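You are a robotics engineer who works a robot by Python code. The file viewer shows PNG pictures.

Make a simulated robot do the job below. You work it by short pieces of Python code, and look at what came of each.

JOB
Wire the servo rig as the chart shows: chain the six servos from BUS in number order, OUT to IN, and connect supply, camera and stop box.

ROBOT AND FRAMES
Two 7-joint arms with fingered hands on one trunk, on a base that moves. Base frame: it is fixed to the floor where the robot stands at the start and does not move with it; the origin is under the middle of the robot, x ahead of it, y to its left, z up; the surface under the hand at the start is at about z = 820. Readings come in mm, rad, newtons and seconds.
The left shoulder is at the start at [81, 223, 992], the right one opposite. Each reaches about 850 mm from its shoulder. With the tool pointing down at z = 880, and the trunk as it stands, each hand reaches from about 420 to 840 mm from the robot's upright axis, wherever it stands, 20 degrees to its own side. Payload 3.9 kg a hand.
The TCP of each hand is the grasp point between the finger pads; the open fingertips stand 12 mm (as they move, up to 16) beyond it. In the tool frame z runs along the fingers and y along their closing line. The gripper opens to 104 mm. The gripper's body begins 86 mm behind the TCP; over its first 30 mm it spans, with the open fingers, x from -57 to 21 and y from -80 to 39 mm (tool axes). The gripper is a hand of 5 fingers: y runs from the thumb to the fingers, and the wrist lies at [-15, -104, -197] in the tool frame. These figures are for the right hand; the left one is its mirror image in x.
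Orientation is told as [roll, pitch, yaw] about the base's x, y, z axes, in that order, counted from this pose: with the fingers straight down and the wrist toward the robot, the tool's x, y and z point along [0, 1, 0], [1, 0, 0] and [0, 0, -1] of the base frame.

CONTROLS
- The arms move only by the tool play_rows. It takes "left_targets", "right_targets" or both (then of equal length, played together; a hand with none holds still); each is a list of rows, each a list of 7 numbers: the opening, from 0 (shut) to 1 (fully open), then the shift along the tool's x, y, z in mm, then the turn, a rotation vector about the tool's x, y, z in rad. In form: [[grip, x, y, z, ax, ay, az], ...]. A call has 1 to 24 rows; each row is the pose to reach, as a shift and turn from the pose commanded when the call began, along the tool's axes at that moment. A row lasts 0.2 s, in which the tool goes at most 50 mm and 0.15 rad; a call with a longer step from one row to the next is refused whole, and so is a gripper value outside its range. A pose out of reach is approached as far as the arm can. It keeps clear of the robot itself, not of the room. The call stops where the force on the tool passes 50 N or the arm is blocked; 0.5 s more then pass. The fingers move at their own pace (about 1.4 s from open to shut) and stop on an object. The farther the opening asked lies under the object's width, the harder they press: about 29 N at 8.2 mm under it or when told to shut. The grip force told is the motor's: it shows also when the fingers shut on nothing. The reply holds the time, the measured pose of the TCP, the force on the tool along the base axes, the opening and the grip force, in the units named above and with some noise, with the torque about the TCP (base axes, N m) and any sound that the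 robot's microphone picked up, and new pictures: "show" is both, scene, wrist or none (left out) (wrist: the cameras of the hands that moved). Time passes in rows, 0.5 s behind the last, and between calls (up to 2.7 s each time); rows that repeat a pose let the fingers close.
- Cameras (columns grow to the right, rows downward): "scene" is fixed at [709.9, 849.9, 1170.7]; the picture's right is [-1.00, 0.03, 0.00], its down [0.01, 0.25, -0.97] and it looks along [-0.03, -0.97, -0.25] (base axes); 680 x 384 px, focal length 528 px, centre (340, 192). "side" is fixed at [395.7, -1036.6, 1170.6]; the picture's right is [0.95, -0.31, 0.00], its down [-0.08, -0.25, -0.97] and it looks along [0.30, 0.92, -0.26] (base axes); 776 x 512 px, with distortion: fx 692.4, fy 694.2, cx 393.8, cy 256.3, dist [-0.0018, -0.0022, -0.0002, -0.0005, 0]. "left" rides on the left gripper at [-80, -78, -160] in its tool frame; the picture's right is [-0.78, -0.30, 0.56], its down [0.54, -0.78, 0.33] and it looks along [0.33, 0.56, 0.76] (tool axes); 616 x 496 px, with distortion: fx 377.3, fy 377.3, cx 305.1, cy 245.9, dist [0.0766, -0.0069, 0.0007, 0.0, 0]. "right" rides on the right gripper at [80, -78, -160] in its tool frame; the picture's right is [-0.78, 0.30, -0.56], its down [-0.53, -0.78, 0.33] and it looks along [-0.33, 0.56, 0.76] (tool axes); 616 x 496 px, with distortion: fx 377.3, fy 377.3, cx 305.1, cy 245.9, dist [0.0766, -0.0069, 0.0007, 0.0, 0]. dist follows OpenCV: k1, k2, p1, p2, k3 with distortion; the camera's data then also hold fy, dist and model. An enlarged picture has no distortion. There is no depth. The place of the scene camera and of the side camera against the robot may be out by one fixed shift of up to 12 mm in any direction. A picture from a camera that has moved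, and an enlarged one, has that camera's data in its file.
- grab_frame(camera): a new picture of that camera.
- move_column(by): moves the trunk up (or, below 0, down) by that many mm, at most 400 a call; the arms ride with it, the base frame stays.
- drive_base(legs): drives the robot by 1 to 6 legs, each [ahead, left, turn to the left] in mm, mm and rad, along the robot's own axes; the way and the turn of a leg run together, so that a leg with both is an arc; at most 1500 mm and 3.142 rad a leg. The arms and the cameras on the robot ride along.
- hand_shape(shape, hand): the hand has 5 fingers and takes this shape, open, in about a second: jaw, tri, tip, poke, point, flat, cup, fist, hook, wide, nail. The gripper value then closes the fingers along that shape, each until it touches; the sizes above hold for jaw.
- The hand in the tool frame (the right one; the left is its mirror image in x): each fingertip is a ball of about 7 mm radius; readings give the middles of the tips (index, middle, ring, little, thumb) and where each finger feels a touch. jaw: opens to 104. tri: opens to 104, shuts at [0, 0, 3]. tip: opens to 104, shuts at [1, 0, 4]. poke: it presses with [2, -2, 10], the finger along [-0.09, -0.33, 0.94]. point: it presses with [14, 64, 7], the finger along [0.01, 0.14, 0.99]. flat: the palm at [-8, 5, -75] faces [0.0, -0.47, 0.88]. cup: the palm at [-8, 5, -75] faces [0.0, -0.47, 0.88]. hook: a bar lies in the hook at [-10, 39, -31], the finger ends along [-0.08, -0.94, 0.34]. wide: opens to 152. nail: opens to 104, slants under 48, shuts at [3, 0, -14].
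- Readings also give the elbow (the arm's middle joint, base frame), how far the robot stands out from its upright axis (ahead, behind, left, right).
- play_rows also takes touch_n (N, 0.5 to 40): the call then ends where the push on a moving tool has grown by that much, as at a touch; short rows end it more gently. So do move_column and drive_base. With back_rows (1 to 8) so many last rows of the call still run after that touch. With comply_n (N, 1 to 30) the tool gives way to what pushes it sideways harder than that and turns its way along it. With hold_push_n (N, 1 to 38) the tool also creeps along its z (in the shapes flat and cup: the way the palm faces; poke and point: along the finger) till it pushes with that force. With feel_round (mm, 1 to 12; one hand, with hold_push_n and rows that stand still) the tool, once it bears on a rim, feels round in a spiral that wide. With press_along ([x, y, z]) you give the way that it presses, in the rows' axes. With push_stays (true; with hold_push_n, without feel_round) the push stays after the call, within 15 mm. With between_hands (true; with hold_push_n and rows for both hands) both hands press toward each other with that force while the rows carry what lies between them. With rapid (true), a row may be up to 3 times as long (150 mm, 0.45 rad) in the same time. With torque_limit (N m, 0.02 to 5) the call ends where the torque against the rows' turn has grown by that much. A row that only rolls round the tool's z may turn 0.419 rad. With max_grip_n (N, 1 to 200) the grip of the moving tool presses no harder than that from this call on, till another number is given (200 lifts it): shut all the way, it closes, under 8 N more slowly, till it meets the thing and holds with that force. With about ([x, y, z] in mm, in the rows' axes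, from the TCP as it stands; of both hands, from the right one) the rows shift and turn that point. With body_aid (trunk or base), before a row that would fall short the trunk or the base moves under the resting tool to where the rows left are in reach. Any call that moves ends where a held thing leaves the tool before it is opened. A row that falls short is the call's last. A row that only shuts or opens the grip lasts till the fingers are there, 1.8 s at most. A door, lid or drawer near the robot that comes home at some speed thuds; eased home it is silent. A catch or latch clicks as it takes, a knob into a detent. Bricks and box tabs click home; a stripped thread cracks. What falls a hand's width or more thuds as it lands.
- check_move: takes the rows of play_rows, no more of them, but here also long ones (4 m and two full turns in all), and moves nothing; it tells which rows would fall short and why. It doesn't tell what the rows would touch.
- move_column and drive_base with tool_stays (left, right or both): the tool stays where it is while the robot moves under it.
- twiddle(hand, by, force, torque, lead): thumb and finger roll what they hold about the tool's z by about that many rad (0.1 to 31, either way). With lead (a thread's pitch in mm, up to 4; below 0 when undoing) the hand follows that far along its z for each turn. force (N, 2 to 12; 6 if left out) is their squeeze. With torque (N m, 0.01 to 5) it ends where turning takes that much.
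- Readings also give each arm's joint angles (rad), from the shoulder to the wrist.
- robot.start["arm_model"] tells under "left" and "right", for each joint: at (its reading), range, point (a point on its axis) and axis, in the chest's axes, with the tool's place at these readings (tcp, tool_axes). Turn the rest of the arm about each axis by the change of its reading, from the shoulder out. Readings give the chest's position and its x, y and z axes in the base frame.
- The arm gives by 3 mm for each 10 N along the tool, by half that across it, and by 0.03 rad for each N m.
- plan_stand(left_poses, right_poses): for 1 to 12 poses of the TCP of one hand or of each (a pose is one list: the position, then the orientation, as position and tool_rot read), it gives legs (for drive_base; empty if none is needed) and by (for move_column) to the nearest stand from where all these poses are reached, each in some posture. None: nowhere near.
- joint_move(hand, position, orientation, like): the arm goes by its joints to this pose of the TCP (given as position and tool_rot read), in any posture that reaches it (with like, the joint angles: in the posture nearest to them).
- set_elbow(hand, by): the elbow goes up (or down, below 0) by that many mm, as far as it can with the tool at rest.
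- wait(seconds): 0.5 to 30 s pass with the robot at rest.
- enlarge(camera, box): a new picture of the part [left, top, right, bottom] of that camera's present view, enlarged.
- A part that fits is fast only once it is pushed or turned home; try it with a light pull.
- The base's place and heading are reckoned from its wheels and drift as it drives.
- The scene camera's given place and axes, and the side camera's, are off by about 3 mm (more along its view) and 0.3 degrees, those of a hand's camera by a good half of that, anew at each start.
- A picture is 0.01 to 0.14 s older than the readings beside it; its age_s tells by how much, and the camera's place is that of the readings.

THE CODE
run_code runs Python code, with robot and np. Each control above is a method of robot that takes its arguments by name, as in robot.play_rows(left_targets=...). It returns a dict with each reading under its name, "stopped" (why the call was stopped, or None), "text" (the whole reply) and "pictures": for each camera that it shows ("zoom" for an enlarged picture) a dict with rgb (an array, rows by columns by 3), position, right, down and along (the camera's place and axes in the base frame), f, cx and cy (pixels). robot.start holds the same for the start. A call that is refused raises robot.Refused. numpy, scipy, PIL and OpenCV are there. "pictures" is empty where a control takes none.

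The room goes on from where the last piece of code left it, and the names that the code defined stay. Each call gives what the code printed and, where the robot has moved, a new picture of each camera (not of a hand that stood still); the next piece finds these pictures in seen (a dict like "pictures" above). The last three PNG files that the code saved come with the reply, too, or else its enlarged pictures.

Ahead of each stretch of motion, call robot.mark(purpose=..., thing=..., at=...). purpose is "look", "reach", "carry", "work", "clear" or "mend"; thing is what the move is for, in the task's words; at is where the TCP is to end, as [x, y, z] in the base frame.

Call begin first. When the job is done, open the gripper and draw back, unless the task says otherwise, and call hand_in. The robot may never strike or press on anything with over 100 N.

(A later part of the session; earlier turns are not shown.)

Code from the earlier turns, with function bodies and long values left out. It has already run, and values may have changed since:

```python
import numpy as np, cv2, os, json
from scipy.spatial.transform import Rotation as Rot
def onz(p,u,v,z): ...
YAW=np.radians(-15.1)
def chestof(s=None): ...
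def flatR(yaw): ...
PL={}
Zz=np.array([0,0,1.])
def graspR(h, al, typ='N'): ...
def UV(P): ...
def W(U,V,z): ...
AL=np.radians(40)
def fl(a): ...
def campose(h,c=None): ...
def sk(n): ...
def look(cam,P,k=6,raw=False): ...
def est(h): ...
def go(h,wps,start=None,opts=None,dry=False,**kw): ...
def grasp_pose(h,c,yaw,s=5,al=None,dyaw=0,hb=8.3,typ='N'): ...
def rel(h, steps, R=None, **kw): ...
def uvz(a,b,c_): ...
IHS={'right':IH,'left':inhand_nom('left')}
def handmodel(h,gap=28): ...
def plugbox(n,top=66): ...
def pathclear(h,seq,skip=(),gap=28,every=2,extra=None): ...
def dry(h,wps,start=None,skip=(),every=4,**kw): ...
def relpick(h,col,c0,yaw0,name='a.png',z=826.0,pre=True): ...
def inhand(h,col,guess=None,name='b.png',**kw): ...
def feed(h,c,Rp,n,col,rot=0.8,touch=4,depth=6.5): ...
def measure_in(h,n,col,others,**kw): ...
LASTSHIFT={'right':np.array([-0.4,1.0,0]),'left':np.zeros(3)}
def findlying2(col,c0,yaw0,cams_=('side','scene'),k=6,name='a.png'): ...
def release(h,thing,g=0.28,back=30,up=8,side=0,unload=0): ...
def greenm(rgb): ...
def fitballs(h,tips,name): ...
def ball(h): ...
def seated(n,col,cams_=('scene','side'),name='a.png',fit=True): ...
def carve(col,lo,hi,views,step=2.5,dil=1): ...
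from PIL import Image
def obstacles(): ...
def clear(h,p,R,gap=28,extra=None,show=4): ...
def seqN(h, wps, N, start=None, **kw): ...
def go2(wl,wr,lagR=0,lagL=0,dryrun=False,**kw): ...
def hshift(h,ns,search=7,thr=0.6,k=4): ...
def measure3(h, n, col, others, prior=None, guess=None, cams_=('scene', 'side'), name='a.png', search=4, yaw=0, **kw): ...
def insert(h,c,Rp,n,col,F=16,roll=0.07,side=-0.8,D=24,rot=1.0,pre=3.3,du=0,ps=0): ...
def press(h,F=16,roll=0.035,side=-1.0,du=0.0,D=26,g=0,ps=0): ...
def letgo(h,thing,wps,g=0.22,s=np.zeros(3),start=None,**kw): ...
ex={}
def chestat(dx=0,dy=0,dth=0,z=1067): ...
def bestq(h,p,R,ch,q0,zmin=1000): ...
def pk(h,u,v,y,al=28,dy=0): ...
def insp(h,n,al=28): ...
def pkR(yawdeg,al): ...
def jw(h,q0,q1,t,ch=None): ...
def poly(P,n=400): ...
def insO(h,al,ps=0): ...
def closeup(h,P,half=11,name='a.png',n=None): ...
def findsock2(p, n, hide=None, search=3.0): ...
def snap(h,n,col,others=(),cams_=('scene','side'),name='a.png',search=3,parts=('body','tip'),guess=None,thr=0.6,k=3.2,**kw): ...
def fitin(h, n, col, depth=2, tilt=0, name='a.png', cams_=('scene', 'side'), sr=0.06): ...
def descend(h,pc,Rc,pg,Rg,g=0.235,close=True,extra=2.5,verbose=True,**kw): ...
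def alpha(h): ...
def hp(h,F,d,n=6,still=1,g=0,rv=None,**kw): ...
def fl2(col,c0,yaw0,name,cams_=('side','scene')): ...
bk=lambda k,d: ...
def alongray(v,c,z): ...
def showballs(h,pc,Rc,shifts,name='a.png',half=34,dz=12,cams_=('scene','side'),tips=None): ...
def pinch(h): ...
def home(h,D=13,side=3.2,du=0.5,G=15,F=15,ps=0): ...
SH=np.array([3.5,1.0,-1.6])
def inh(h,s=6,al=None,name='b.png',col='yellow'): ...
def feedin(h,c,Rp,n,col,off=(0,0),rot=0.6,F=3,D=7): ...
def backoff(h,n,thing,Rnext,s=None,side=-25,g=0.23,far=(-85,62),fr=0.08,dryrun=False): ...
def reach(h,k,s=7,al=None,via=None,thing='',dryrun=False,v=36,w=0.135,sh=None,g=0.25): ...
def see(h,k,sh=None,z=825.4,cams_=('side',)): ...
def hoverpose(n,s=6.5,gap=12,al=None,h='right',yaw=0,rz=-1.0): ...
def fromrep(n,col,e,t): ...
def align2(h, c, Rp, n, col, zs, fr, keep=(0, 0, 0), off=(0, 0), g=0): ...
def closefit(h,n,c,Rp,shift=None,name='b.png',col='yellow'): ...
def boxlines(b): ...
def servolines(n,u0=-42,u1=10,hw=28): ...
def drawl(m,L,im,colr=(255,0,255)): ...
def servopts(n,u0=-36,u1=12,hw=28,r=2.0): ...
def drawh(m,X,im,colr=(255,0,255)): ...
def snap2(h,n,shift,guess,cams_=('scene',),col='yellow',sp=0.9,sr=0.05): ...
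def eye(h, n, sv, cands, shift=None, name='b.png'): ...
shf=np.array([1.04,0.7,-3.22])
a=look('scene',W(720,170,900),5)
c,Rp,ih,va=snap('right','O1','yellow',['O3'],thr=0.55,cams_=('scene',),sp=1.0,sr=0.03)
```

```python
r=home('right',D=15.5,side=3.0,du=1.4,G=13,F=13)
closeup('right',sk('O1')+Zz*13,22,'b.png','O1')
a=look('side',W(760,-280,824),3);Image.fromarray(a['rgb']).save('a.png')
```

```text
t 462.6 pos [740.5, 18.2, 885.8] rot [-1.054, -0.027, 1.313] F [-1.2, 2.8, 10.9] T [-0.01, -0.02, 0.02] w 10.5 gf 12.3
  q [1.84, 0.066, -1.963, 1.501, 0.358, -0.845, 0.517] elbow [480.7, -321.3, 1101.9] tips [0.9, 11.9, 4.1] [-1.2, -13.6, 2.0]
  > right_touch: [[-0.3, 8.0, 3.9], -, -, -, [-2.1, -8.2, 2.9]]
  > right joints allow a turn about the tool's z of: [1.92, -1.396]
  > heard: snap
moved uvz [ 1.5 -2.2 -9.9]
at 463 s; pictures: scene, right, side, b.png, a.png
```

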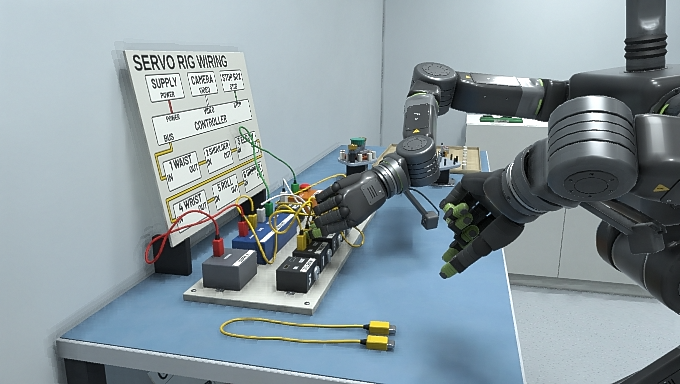

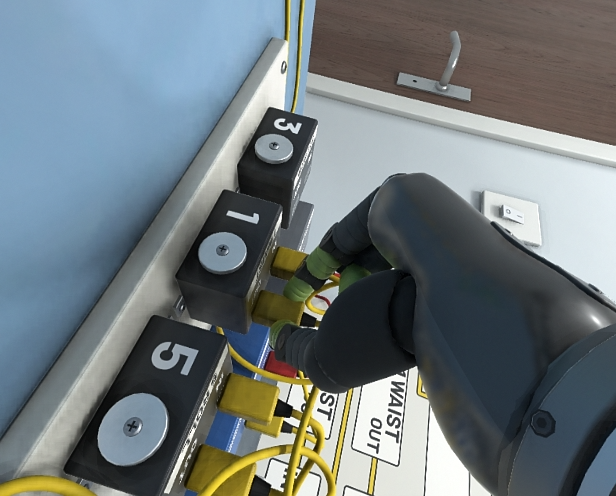

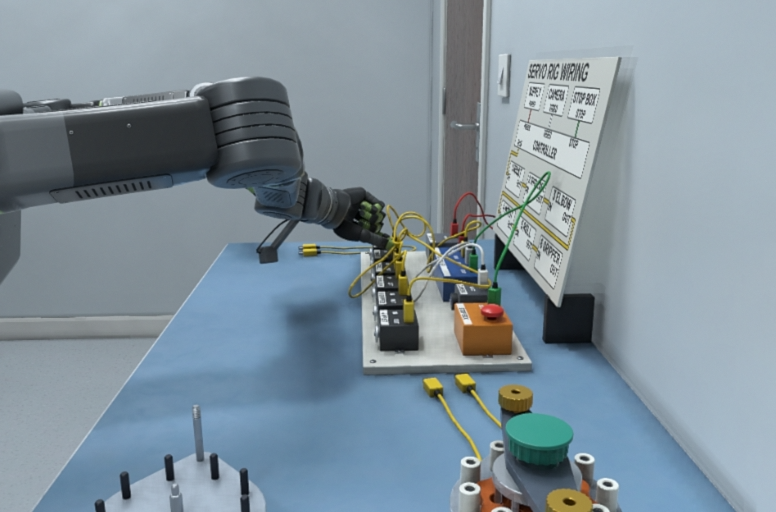

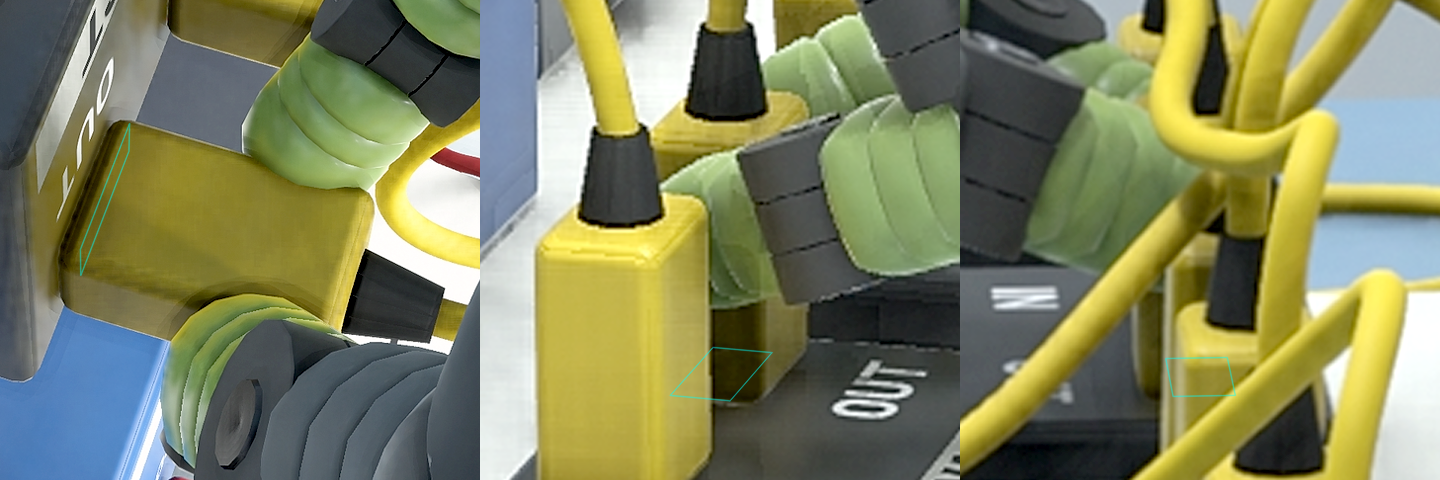

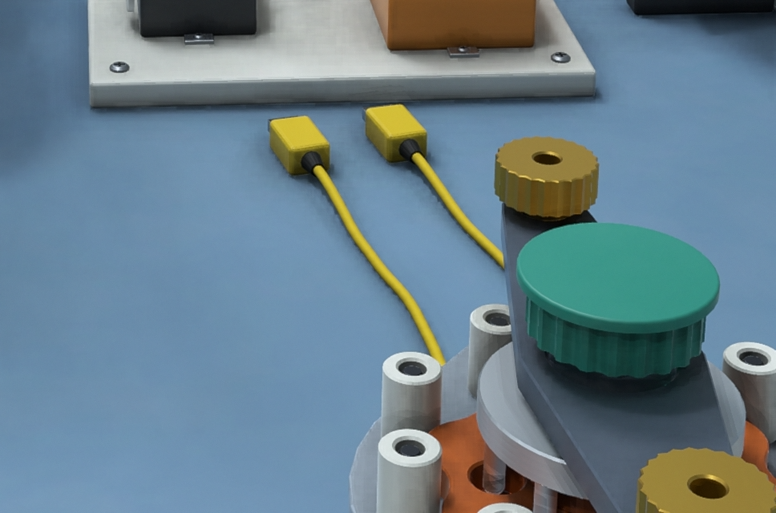

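```python
PL['E1']=findlying2('yellow',PL['E1'][:3]-[0,0,1.5],YAW+np.radians(103),name='a.png')
PL['E2']=findlying2('yellow',PL['E2'][:3]-[0,0,1.5],YAW+np.radians(103),cams_=('side',),name='b.png')
ch=chestof();ex.update(plugbox('O1'))
print({k:(np.round(v[0]),np.round(v[1])) for k,v in obstacles().items() if k in('plate','stopbox','servo4') or 'fix' in k})
for u,v_ in((737,-194),(760,-195),(700,-200)):
    q=np.array([1.37,1.23,-1.32,1.75,1.43,-0.72,0.74])
    for y in(105,85,65,45,25,5,-15,-35):
        pg,Rg=pk('right',u,v_,y,al=29);b=bestq('right',pg,Rg,ch,q,zmin=1010)
        if b: q=b[1]
        print(u,v_,y,b and (round(b[0],2),b[1].round(2),b[2].round()),clear('right',pg,Rg,24,ex,show=2))
```

```text
plug [ 662.52 -381.8   824.61] UV [ 739.1 -196.   824.6] yaw 87.0 rel rig 102.1 (0.05, [111, 0])
plug [ 700.3  -383.6   824.59] UV [ 776.  -187.9  824.6] yaw 87.0 rel rig 102.1 (0.06, [115])
{'servo4': (array([ 676., -104.,  817.]), array([728., -48., 864.])), 'stopbox': (array([ 782., -127.,  817.]), array([840., -45., 870.])), 'plate': (array([ 656., -152.,  817.]), array([856., 369., 830.]))}
737 -194 105 (np.float64(0.82), array([ 1.51,  1.22, -1.54,  1.69,  1.6 , -0.63,  0.58]), array([ 281., -614., 1045.])) [('table', 21.0, [-28, 24, -32]), ('plate', 33.3, [1, 18, 6])]
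737 -194 85 (np.float64(0.62), array([ 1.72,  1.24, -1.8 ,  1.89,  0.99, -0.67,  1.47]), array([ 277., -616., 1066.])) [('table', 21.0, [-28, 24, -32]), ('plate', 36.0, [1, -19, 5])]
737 -194 65 (np.float64(0.5), array([ 1.84,  1.16, -1.97,  2.01,  0.69, -0.96,  2.09]), array([ 299., -606., 1082.])) [('table', 21.0, [-28, 24, -32]), ('plate', 29.3, [1, -19, 5])]
737 -194 45 (np.float64(0.47), array([ 1.81,  1.03, -1.93,  2.04,  0.67, -1.33,  2.46]), array([ 338., -584., 1081.])) [('table', 21.0, [-28, 24, -32]), ('plate', 23.0, [1, -19, 5])]
737 -194 25 (np.float64(0.29), array([ 1.61,  0.88, -1.68,  1.97,  0.7 , -1.71,  2.67]), array([ 375., -553., 1046.])) [('plate', 16.6, [0, -24, -6]), ('table', 21.0, [-28, 24, -32])]
737 -194 5 (np.float64(0.05), array([ 1.58,  0.72, -1.62,  1.81,  0.81, -1.96,  2.92]), array([ 410., -514., 1035.])) [('plate', 11.5, [0, -24, -6]), ('table', 21.0, [-28, 24, -32])]
737 -194 -15 None [('plate', 9.0, [0, -27, -11]), ('table', 21.0, [-28, 24, -32])]
737 -194 -35 None [('plugO4', 6.1, [-29, -52, -115]), ('plate', 9.0, [0, -27, -11])]
760 -195 105 (np.float64(0.93), array([ 1.52,  1.17, -1.53,  1.58,  1.67, -0.65,  0.5 ]), array([ 297., -606., 1042.])) [('table', 21.0, [-28, 24, -32]), ('plate', 34.3, [1, 18, 6])]
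760 -195 85 (np.float64(0.72), array([ 1.74,  1.19, -1.83,  1.79,  1.06, -0.63,  1.41]), array([ 292., -610., 1069.])) [('table', 21.0, [-28, 24, -32]), ('plate', 37.0, [1, -19, 5])]
760 -195 65 (np.float64(0.59), array([ 1.7 ,  1.14, -1.78,  1.92,  0.72, -0.96,  1.98]), array([ 306., -603., 1063.])) [('table', 21.0, [-28, 24, -32]), ('plate', 30.3, [1, -19, 5])]
760 -195 45 (np.float64(0.56), array([ 1.84,  0.99, -1.96,  1.95,  0.69, -1.27,  2.43]), array([ 346., -578., 1087.])) [('table', 21.0, [-28, 24, -32]), ('plate', 24.0, [1, -19, 5])]
760 -195 25 (np.float64(0.36), array([ 1.65,  0.86, -1.72,  1.88,  0.71, -1.65,  2.64]), array([ 381., -548., 1052.])) [('plate', 17.5, [0, -24, -6]), ('table', 21.0, [-28, 24, -32])]
760 -195 5 (np.float64(0.11), array([ 1.62,  0.7 , -1.66,  1.72,  0.82, -1.89,  2.88]), array([ 415., -509., 1043.])) [('plate', 12.4, [0, -27, -11]), ('table', 21.0, [-28, 24, -32])]
760 -195 -15 None [('plate', 9.7, [0, -27, -11]), ('plugO4', 17.4, [-20, -52, -115])]
760 -195 -35 None [('plugO4', -0.1, [-29, -52, -115]), ('plate', 9.7, [0, -27, -11])]
700 -200 105 (np.float64(0.67), array([ 1.68,  1.31, -1.76,  1.84,  1.55, -0.56,  0.68]), array([ 255., -625., 1063.])) [('table', 21.0, [-28, 24, -32]), ('plate', 39.3, [1, 18, 6])]
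700 -200 85 (np.float64(0.48), array([ 1.87,  1.32, -1.99,  2.03,  0.9 , -0.67,  1.58]), array([ 253., -625., 1077.])) [('table', 21.0, [-28, 24, -32]), ('plate', 42.0, [1, -19, 5])]
700 -200 65 (np.float64(0.36), array([ 1.81,  1.24, -1.93,  2.15,  0.64, -1.03,  2.12]), array([ 275., -617., 1075.])) [('table', 21.0, [-28, 24, -32]), ('plate', 35.3, [1, -19, 5])]
700 -200 45 (np.float64(0.33), array([ 1.77,  1.09, -1.9 ,  2.18,  0.63, -1.41,  2.5 ]), array([ 321., -595., 1074.])) [('table', 21.0, [-28, 24, -32]), ('plate', 29.0, [1, -19, 5])]
700 -200 25 (np.float64(0.21), array([ 1.57,  0.93, -1.65,  2.11,  0.68, -1.79,  2.72]), array([ 362., -564., 1039.])) [('table', 21.0, [-28, 24, -32]), ('plate', 22.3, [0, -24, -6])]
700 -200 5 None [('plate', 16.5, [0, -27, -11]), ('table', 21.0, [-28, 24, -32])]
700 -200 -15 None [('plate', 13.6, [0, -27, -11]), ('table', 21.0, [-28, 24, -32])]
700 -200 -35 None [('plate', 11.2, [-42, -10, -41]), ('table', 21.0, [-28, 24, -32])]
at 463 s; pictures: a.png, b.png
```

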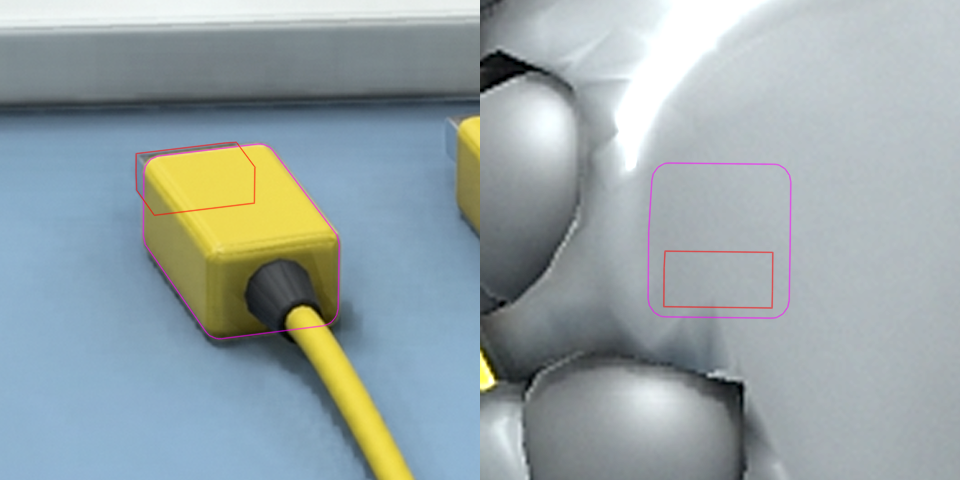

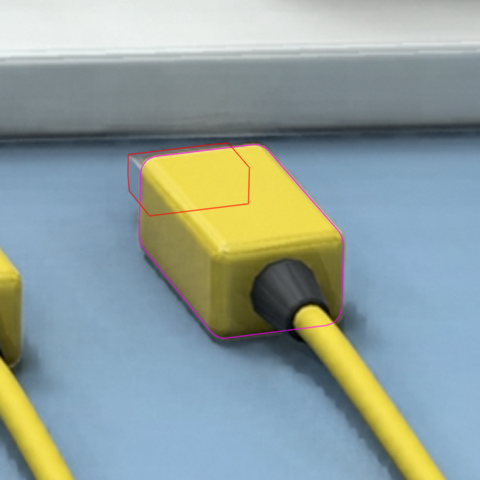

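```python
ALY=np.radians(30)
v=look('side',PL['E1'][:3]);PL['E1'][:3]=alongray(v,PL['E1'][:3],823.8);PL['E2'][:3]=alongray(v,PL['E2'][:3],823.8);print(UV(PL['E1'][:3]),UV(PL['E2'][:3]))
pg,Rg=grasp_pose('right',PL['E1'][:3]-SH,PL['E1'][3],s=5,al=ALY)
r=backoff('right','O1','yellow plug in servo 1 OUT',Rg,s=uvz(0,0,8),side=-25,g=0.195,far=(-90,70))
seated('O1','yellow',cams_=('scene','right'),fit=False)
a=look('scene',W(700,170,880),3.5);Image.fromarray(a['rgb']).save('c.png')
```

```text
[ 739.3 -194.4  823.8] [ 776.3 -186.3  823.8]
t 464.8 pos [648.3, 15.1, 958.9] rot [-0.936, -0.101, 1.221] F [-0.4, -0.1, -0.2] T [-0.02, -0.01, 0.0] w 29.1 gf 0.0
  q [1.993, 0.122, -1.82, 1.841, 0.565, -1.14, 0.62] elbow [469.1, -339.8, 1157.7] tips [-0.7, 19.8, 3.4] [0.0, -21.4, 2.5]
  > right joints allow a turn about the tool's z of: [1.396, -1.92]
at 465 s; pictures: scene, right, side, a.png, c.png
```

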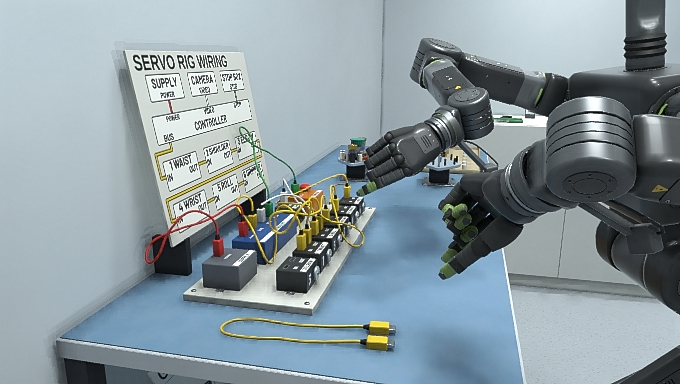

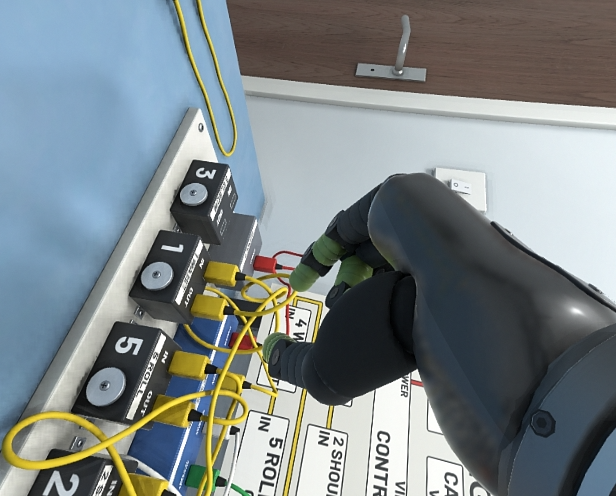

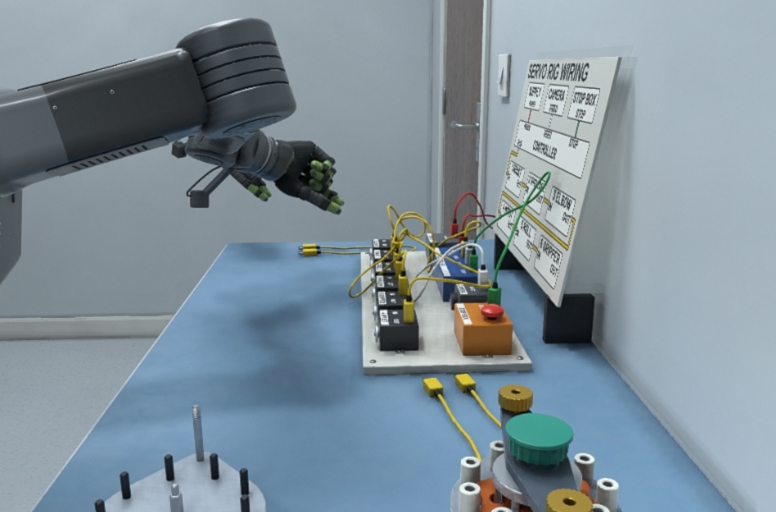

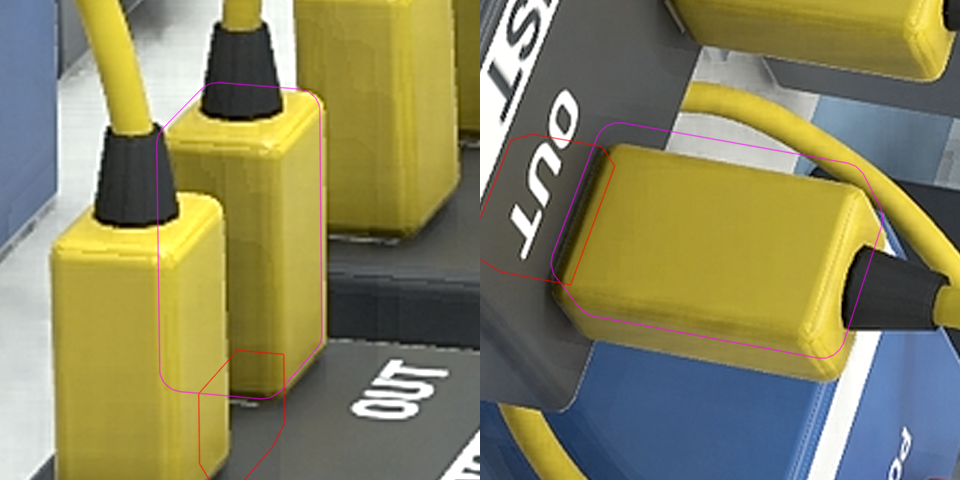

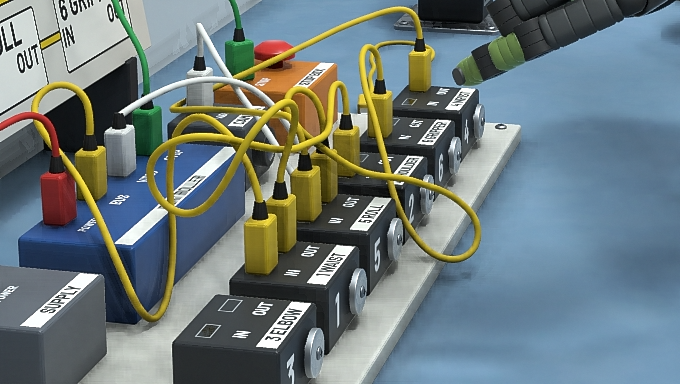

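```python
viaE=[(W(625,0,975),0.35),(W(665,-150,955),0.8)]
reach('right','E1',s=5,via=viaE,dryrun=True,v=40)
```

```text
17 rows; every row is in reach
0 [645.   4. 960.] [ 1.99  0.16 -1.81  1.87  0.57 -1.14  0.64] m 0.56 el [ 469. -347. 1155.] err 0.0 0.0
3 [620. -97. 969.] [ 1.98  0.5  -1.72  2.13  0.67 -1.18  0.82] m 0.39 el [ 440. -453. 1146.] err 0.0 0.0
6 [ 605. -193.  970.] [ 1.95  0.86 -1.65  2.24  0.85 -1.09  0.92] m 0.28 el [ 376. -548. 1125.] err 0.0 0.0
9 [ 603. -271.  961.] [ 1.91  1.13 -1.61  2.19  1.1  -0.95  0.93] m 0.32 el [ 308. -601. 1103.] err 0.0 0.0
12 [ 629. -351.  927.] [ 1.83  1.28 -1.64  1.96  1.4  -0.79  0.81] m 0.55 el [ 265. -621. 1084.] err 0.0 0.0
15 [ 659. -390.  844.] [ 1.66  1.24 -1.7   1.72  1.59 -0.58  0.68] m 0.79 el [ 277. -617. 1063.] err 0.0 0.0
16 [ 659. -390.  832.] [ 1.63  1.23 -1.71  1.72  1.58 -0.55  0.68] m 0.8 el [ 279. -616. 1060.] err 0.0 0.0
clear [('table', 19.1, 16, [-28, 24, -32]), ('plate', 37.3, 16, [1, 20, 6]), ('plugO4', 58.2, 11, [1, 20, 6]), ('stopbox', 67.2, 14, [1, 20, 6]), ('servo4', 78.1, 12, [1, 20, 6]), ('button', 85.8, 14, [2, 27, -9])]
at 465 s; pictures: scene, side
```

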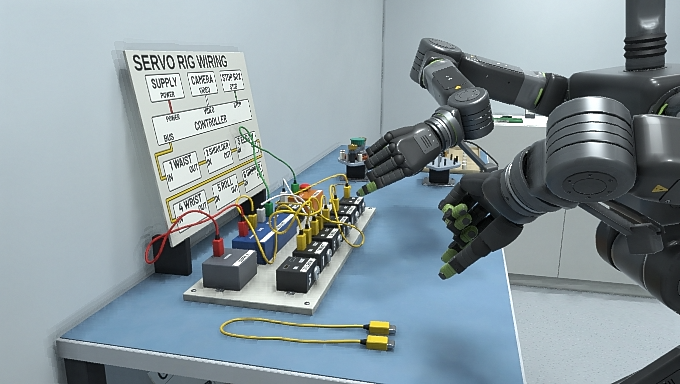

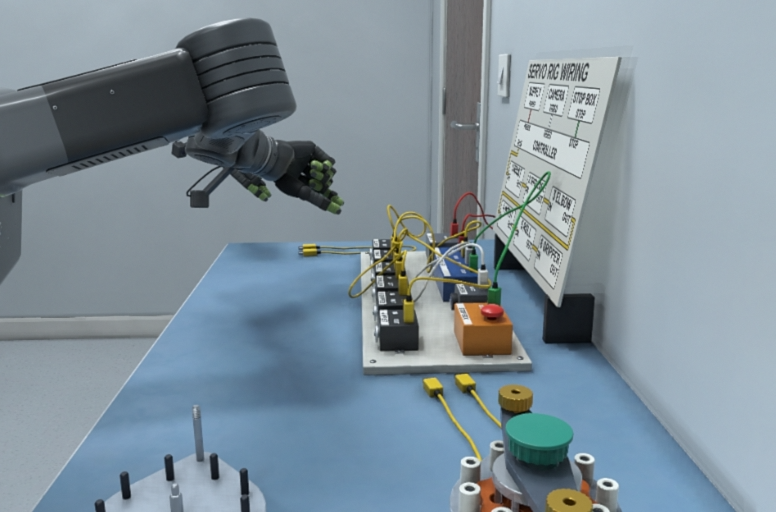

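```python
r=reach('right','E1',s=5,via=viaE,v=40,thing='yellow cable for 2 OUT to 3 IN')
c2,yw2,pc,Rc=see('right','E1',cams_=('scene','side'))
```

```text
t 468.7 pos [656.8, -391.4, 857.7] rot [0.52, -0.003, -0.052] F [-0.4, -0.2, 0.5] T [-0.02, 0.02, -0.01] w 26.3 gf 0.0
  q [1.724, 1.264, -1.707, 1.763, 1.583, -0.632, 0.709] elbow [274.9, -620.6, 1062.1] tips [-0.7, 19.8, 3.4] [0.0, -21.3, 3.2]
  > right joints allow a turn about the tool's z of: [2.967, -2.269]
plug [ 659.08 -378.72  823.49] [ 735.  -194.   823.5] yaw 87.5 (0.05, [134])
shift [ 4.82 -1.36 -1.6 ] yaw diff 0.5052687132575906
at 469 s; pictures: scene, right, side, a.png, b.png
```

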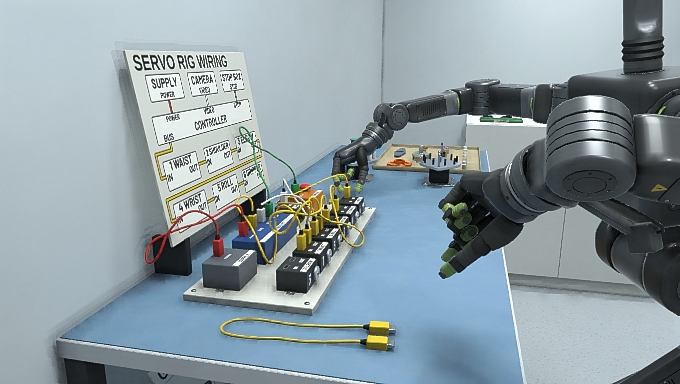

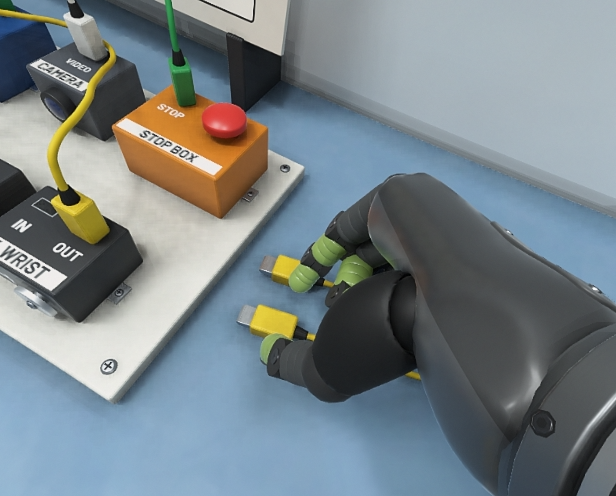

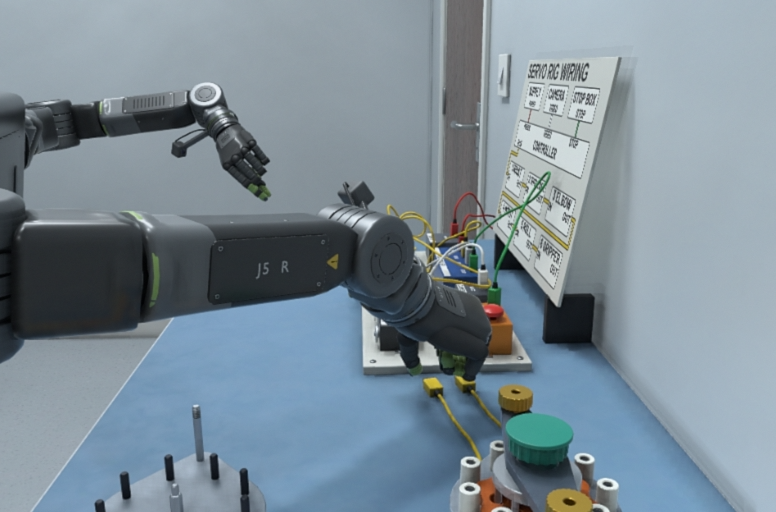

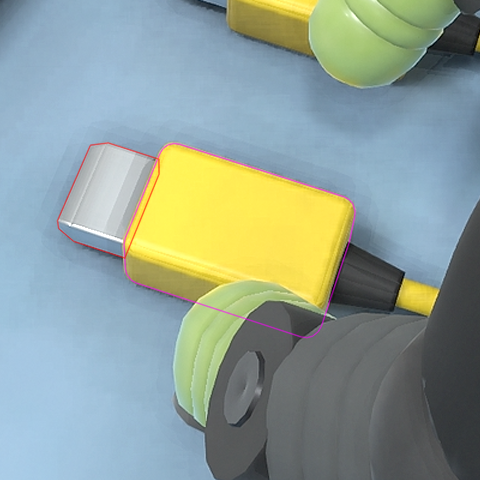

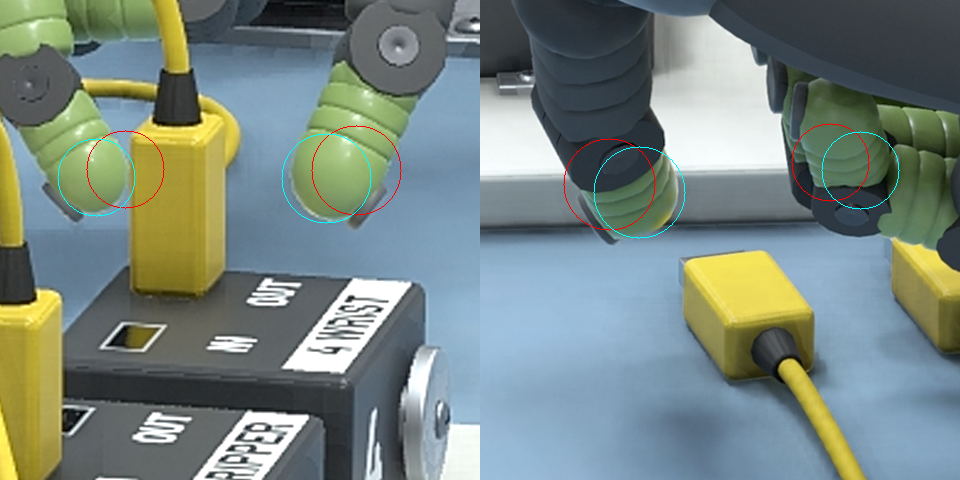

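```python
pg2,Rg2=grasp_pose('right',c2+flatR(yw2)[:,1]*0.3,yw2,s=4,al=ALY);print(pg2-pc)
r=descend('right',pc,Rc,pg2,Rg2,g=0.23,max_grip_n=11)
inh('right',s=4.5)
pR,RR=est('right');dy=np.radians(73);Rl=flatR(dy)@RR
pl=W(540,-185,pR[2]+0.5)
wr=[(pR+uvz(-4,-4,22),flatR(dy*0.03)@RR,0),(W(640,-215,875),flatR(dy*0.5)@RR,0),(pl+uvz(12,-2,26),flatR(dy*0.97)@RR,0),(pl+uvz(0,0,6),Rl,0)]
seq=dry('right',wr+[(pl,Rl,0)],v=30,w=0.125,every=3)
```

```text
[  1.79   3.14 -26.65]
t 473.6 pos [660.2, -386.7, 833.5] rot [0.52, 0.0, -0.043] F [-1.1, 0.5, -0.8] T [0.04, 0.01, -0.01] w 10.8 gf 11.5
  q [1.667, 1.236, -1.717, 1.74, 1.564, -0.574, 0.702] elbow [281.6, -617.3, 1054.7] tips [2.4, 12.0, 4.7] [-0.1, -13.1, 3.7]
  > right_touch: [[2.5, 8.4, 4.6], -, -, -, [1.7, -7.8, 2.9]]
  > right joints allow a turn about the tool's z of: [2.967, -0.175]
  > a touch in row 11; it went on from row 12
in hand [ 1.25 -0.01 10.64] [ 2.62  9.55 -2.84] (0.04, [109])
pinch s,w,n 2.8 0.2 4.2 alpha 30.4
14 rows; every row is in reach
0 [ 658. -387.  842.] [ 1.68  1.23 -1.71  1.73  1.61 -0.6   0.66] m 0.79 el [ 279. -619. 1058.] err 0.0 0.0
3 [ 614. -383.  864.] [ 1.67  1.3  -1.63  1.73  1.97 -0.75  0.15] m 0.78 el [ 261. -626. 1059.] err 0.0 0.0
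6 [ 562. -370.  871.] [ 1.64  1.31 -1.57  1.74  2.19 -0.96 -0.24] m 0.67 el [ 257. -628. 1058.] err 0.0 0.0
9 [ 515. -344.  866.] [ 1.62  1.26 -1.56  1.76  2.28 -1.14 -0.48] m 0.58 el [ 272. -622. 1054.] err 0.0 0.0
12 [ 474. -320.  843.] [ 1.57  1.2  -1.58  1.82  2.28 -1.21 -0.63] m 0.58 el [ 289. -615. 1046.] err 0.0 0.0
13 [ 473. -319.  835.] [ 1.56  1.2  -1.59  1.82  2.28 -1.2  -0.65] m 0.58 el [ 290. -614. 1044.] err 0.0 0.0
clear [('table', 21.7, 13, [-28, 24, -32]), ('plate', 36.6, 0, [1, 14, 6]), ('stopbox', 69.2, 0, [1, 14, 6]), ('servo4', 73.4, 13, [-42, 22, -85]), ('button', 88.5, 0, [2, 23, -15]), ('fix1', 89.4, 4, [-15, -104, -197])]
at 474 s; pictures: scene, right, side, b.png
```

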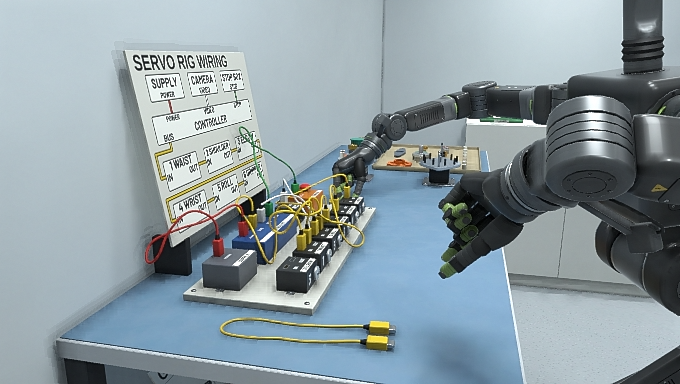

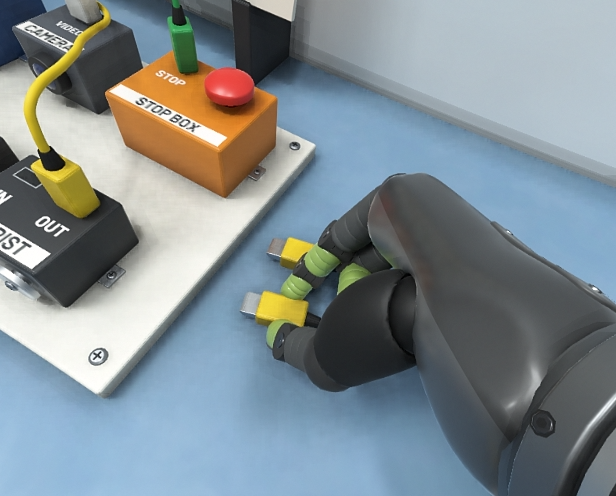

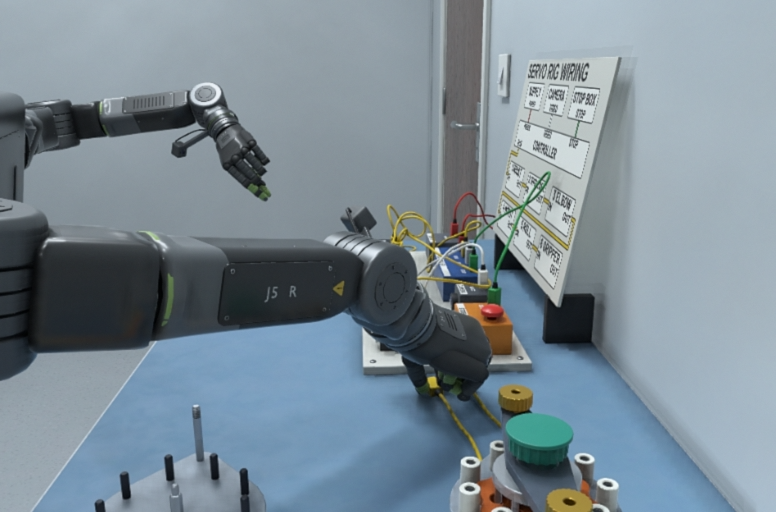

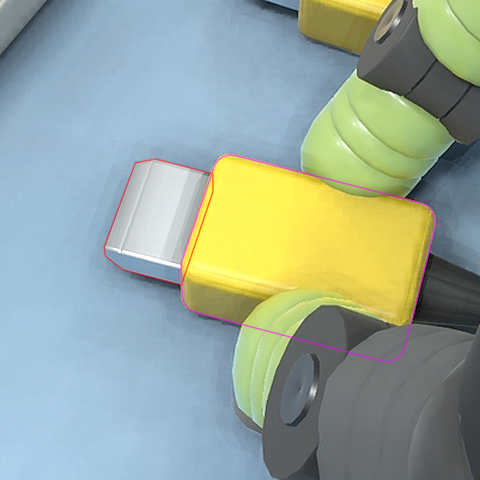

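```python
dy=np.radians(60);Rl=flatR(dy)@RR;pl=W(540,-188,pR[2]+0.5)
wr=[(pR+uvz(-4,-4,20),flatR(dy*0.03)@RR,0),(W(640,-212,868),flatR(dy*0.5)@RR,0),(pl+uvz(12,-2,24),flatR(dy*0.97)@RR,0),(pl+uvz(0,0,6),Rl,0)]
robot.mark(purpose='carry',thing='one plug of the yellow cable out to the free table, so the cord does not drag it against the rig',at=fl(pl))
r=go('right',wr,v=30,w=0.125)
st=[(0,-Zz*z) for z in(2,3.5,5,6,7,8)]+[(0.25,-Zz*7.3)]*2
r=rel('right',st,touch_n=2,back_rows=2)
a=look('side',W(660,-230,824),2.6);Image.fromarray(a['rgb']).save('a.png')
```

```text
t 477.2 pos [473.2, -321.4, 840.4] rot [0.524, 0.0, 0.997] F [0.4, -0.2, 0.3] T [0.0, 0.0, -0.01] w 10.8 gf 10.7
  q [1.569, 1.316, -1.59, 1.932, 2.234, -1.042, -0.461] elbow [255.4, -631.7, 1049.1] tips [2.4, 12.0, 4.7] [0.7, -13.4, 3.0]
  > right_touch: [[3.2, 8.0, 3.8], -, -, -, [1.7, -7.4, 2.5]]
  > right joints allow a turn about the tool's z of: [3.491, -2.618]
t 480.1 pos [472.7, -321.8, 834.3] rot [0.524, 0.0, 0.997] F [0.4, 0.2, -0.2] T [-0.01, -0.02, -0.01] w 24.4 gf 0.1
  q [1.552, 1.312, -1.595, 1.93, 2.229, -1.026, -0.473] elbow [257.5, -628.2, 1047.0] tips [0.8, 20.3, 4.1] [0.2, -21.6, 3.0]
  > right joints allow a turn about the tool's z of: [3.491, -2.618]
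at 480 s; pictures: scene, right, side, a.png
```

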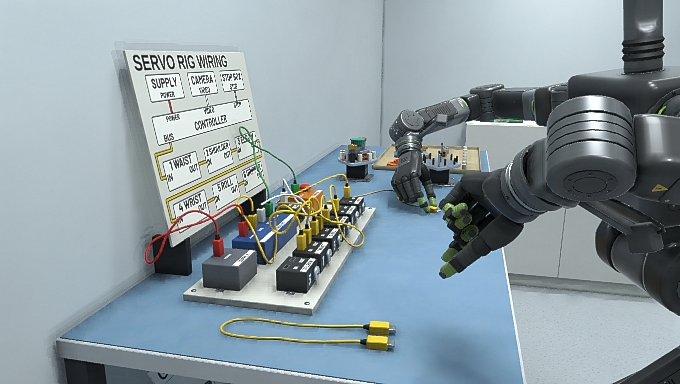

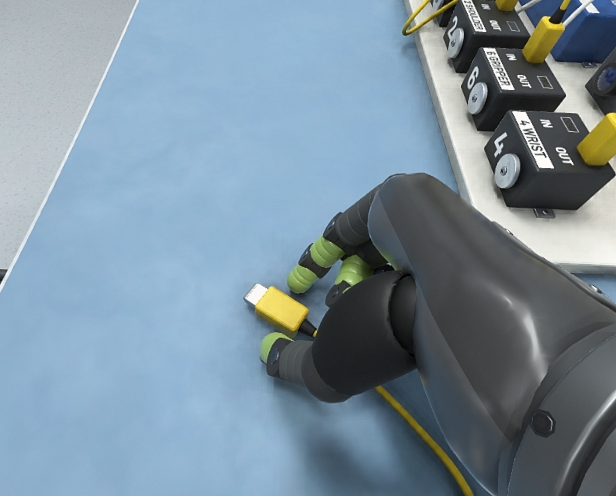

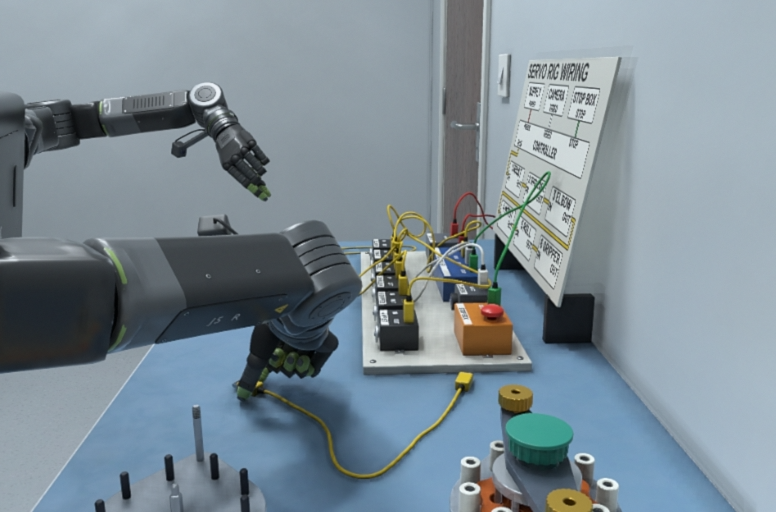

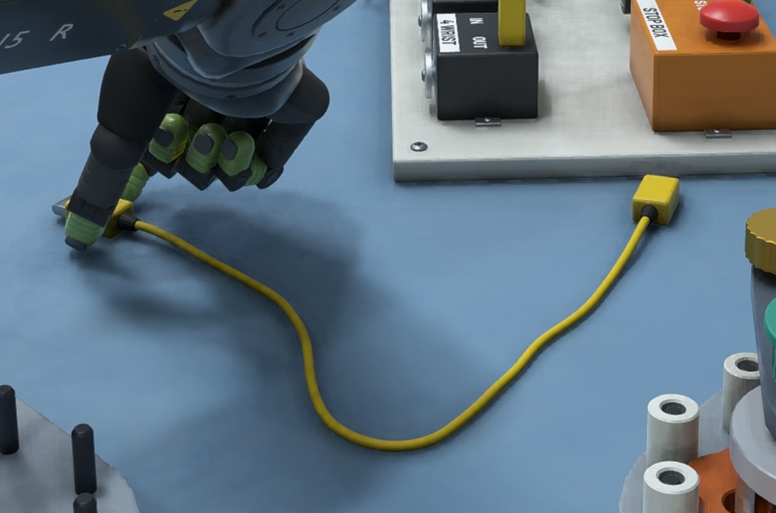

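```python
q=look('side',W(660,-230,824),2.6);P=onz(q,656,198,823.8);print(UV(P))
PL['E2']=findlying2('yellow',P,YAW+np.radians(68),cams_=('side',),name='a.png');v=look('side',P);PL['E2'][:3]=alongray(v,PL['E2'][:3],823.8);print(UV(PL['E2'][:3]))
SH=np.array([3.8,0,-1.6]);pR,RR=est('right')
viaE=[(pR+uvz(2,-2,28),0.0),(W(650,-215,905),0.5)]
reach('right','E2',s=6,via=viaE,dryrun=True,v=36)
```

```text
[ 775.9 -180.4  823.8]
plug [ 720.96 -331.62  799.39] UV [ 782.5 -132.4  799.4] yaw 56.8 rel rig 71.9 (0.1, [86])
[ 774.4 -183.1  823.8]
16 rows; every row is in reach
0 [ 473. -322.  845.] [ 1.57  1.31 -1.58  1.92  2.24 -1.05 -0.46] m 0.59 el [ 256. -628. 1050.] err 0.0 0.0
3 [ 512. -344.  879.] [ 1.64  1.38 -1.56  1.92  2.17 -0.96 -0.2 ] m 0.59 el [ 234. -634. 1060.] err 0.0 0.0
6 [ 562. -368.  897.] [ 1.7   1.42 -1.57  1.93  1.93 -0.82  0.24] m 0.58 el [ 222. -637. 1065.] err 0.0 0.0
9 [ 620. -381.  901.] [ 1.75  1.35 -1.61  1.94  1.48 -0.75  0.89] m 0.58 el [ 242. -632. 1068.] err 0.0 0.0
12 [ 683. -386.  895.] [ 1.75  1.19 -1.63  1.88  1.04 -0.89  1.55] m 0.63 el [ 293. -613. 1069.] err 0.0 0.0
15 [ 691. -387.  832.] [ 1.62  1.14 -1.68  1.86  0.8  -0.86  1.8 ] m 0.66 el [ 307. -606. 1049.] err 0.0 0.0
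clear [('table', 19.1, 15, [-28, 24, -32]), ('plate', 23.3, 15, [1, -20, 5]), ('stopbox', 57.2, 14, [1, -20, 5]), ('button', 71.7, 13, [1, 20, 6]), ('servo4', 73.8, 14, [1, -20, 5]), ('plugO4', 79.9, 13, [1, -20, 5])]
at 480 s; pictures: scene, side, a.png
```

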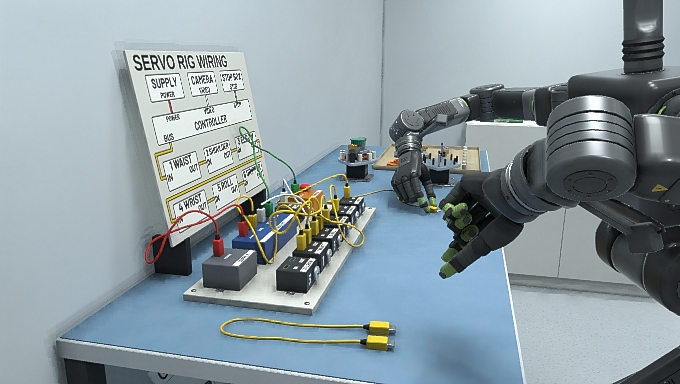

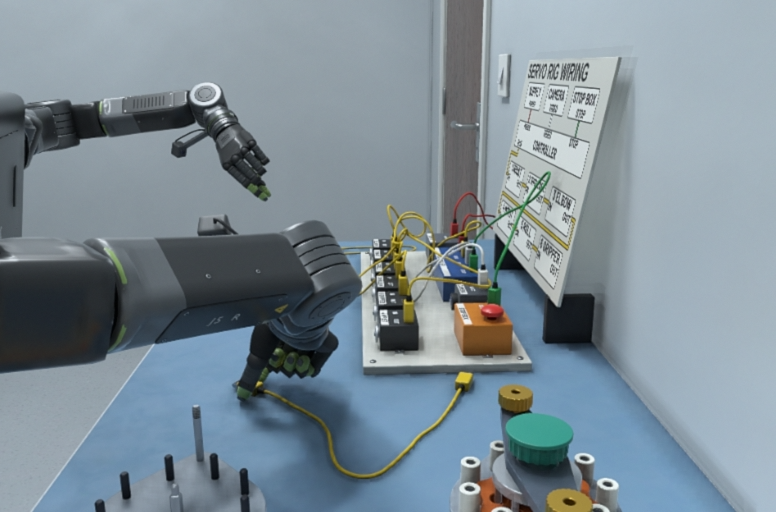

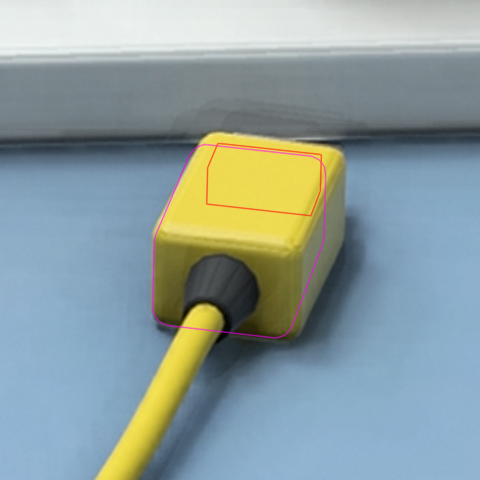

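```python
PL['E2']=fl2('yellow',W(775.9,-180.4,823.8),YAW+np.radians(68),'c.png',cams_=('side',));PL['E2'][:3]=alongray(v,PL['E2'][:3],823.8);print(UV(PL['E2'][:3]))
r=reach('right','E2',s=6,via=viaE,v=36,thing='yellow plug for 2 OUT')
c2,yw2,pc,Rc=see('right','E2',cams_=('side',))
```

```text
plug [ 701.3  -377.78  823.89] UV [ 775.5 -182.   823.9] rel rig 70.2 (0.03, [71])
[ 775.5 -181.9  823.8]
t 484.0 pos [693.0, -385.5, 855.8] rot [0.53, 0.004, -0.606] F [0.0, -0.5, 0.1] T [0.04, -0.01, -0.01] w 26.4 gf 0.0
  q [1.655, 1.145, -1.634, 1.881, 0.845, -0.93, 1.785] elbow [308.0, -609.9, 1051.9] tips [0.0, 20.1, 4.3] [0.2, -21.6, 3.0]
  > right joints allow a turn about the tool's z of: [2.094, -0.698]
plug [ 698.7  -377.9   824.34] [ 773.  -182.8  824.3] yaw 54.3 (0.02, [131])
shift [ 3.08  0.16 -1.6 ] yaw diff -0.7562188826106905
at 484 s; pictures: scene, right, side, c.png, a.png, b.png
```

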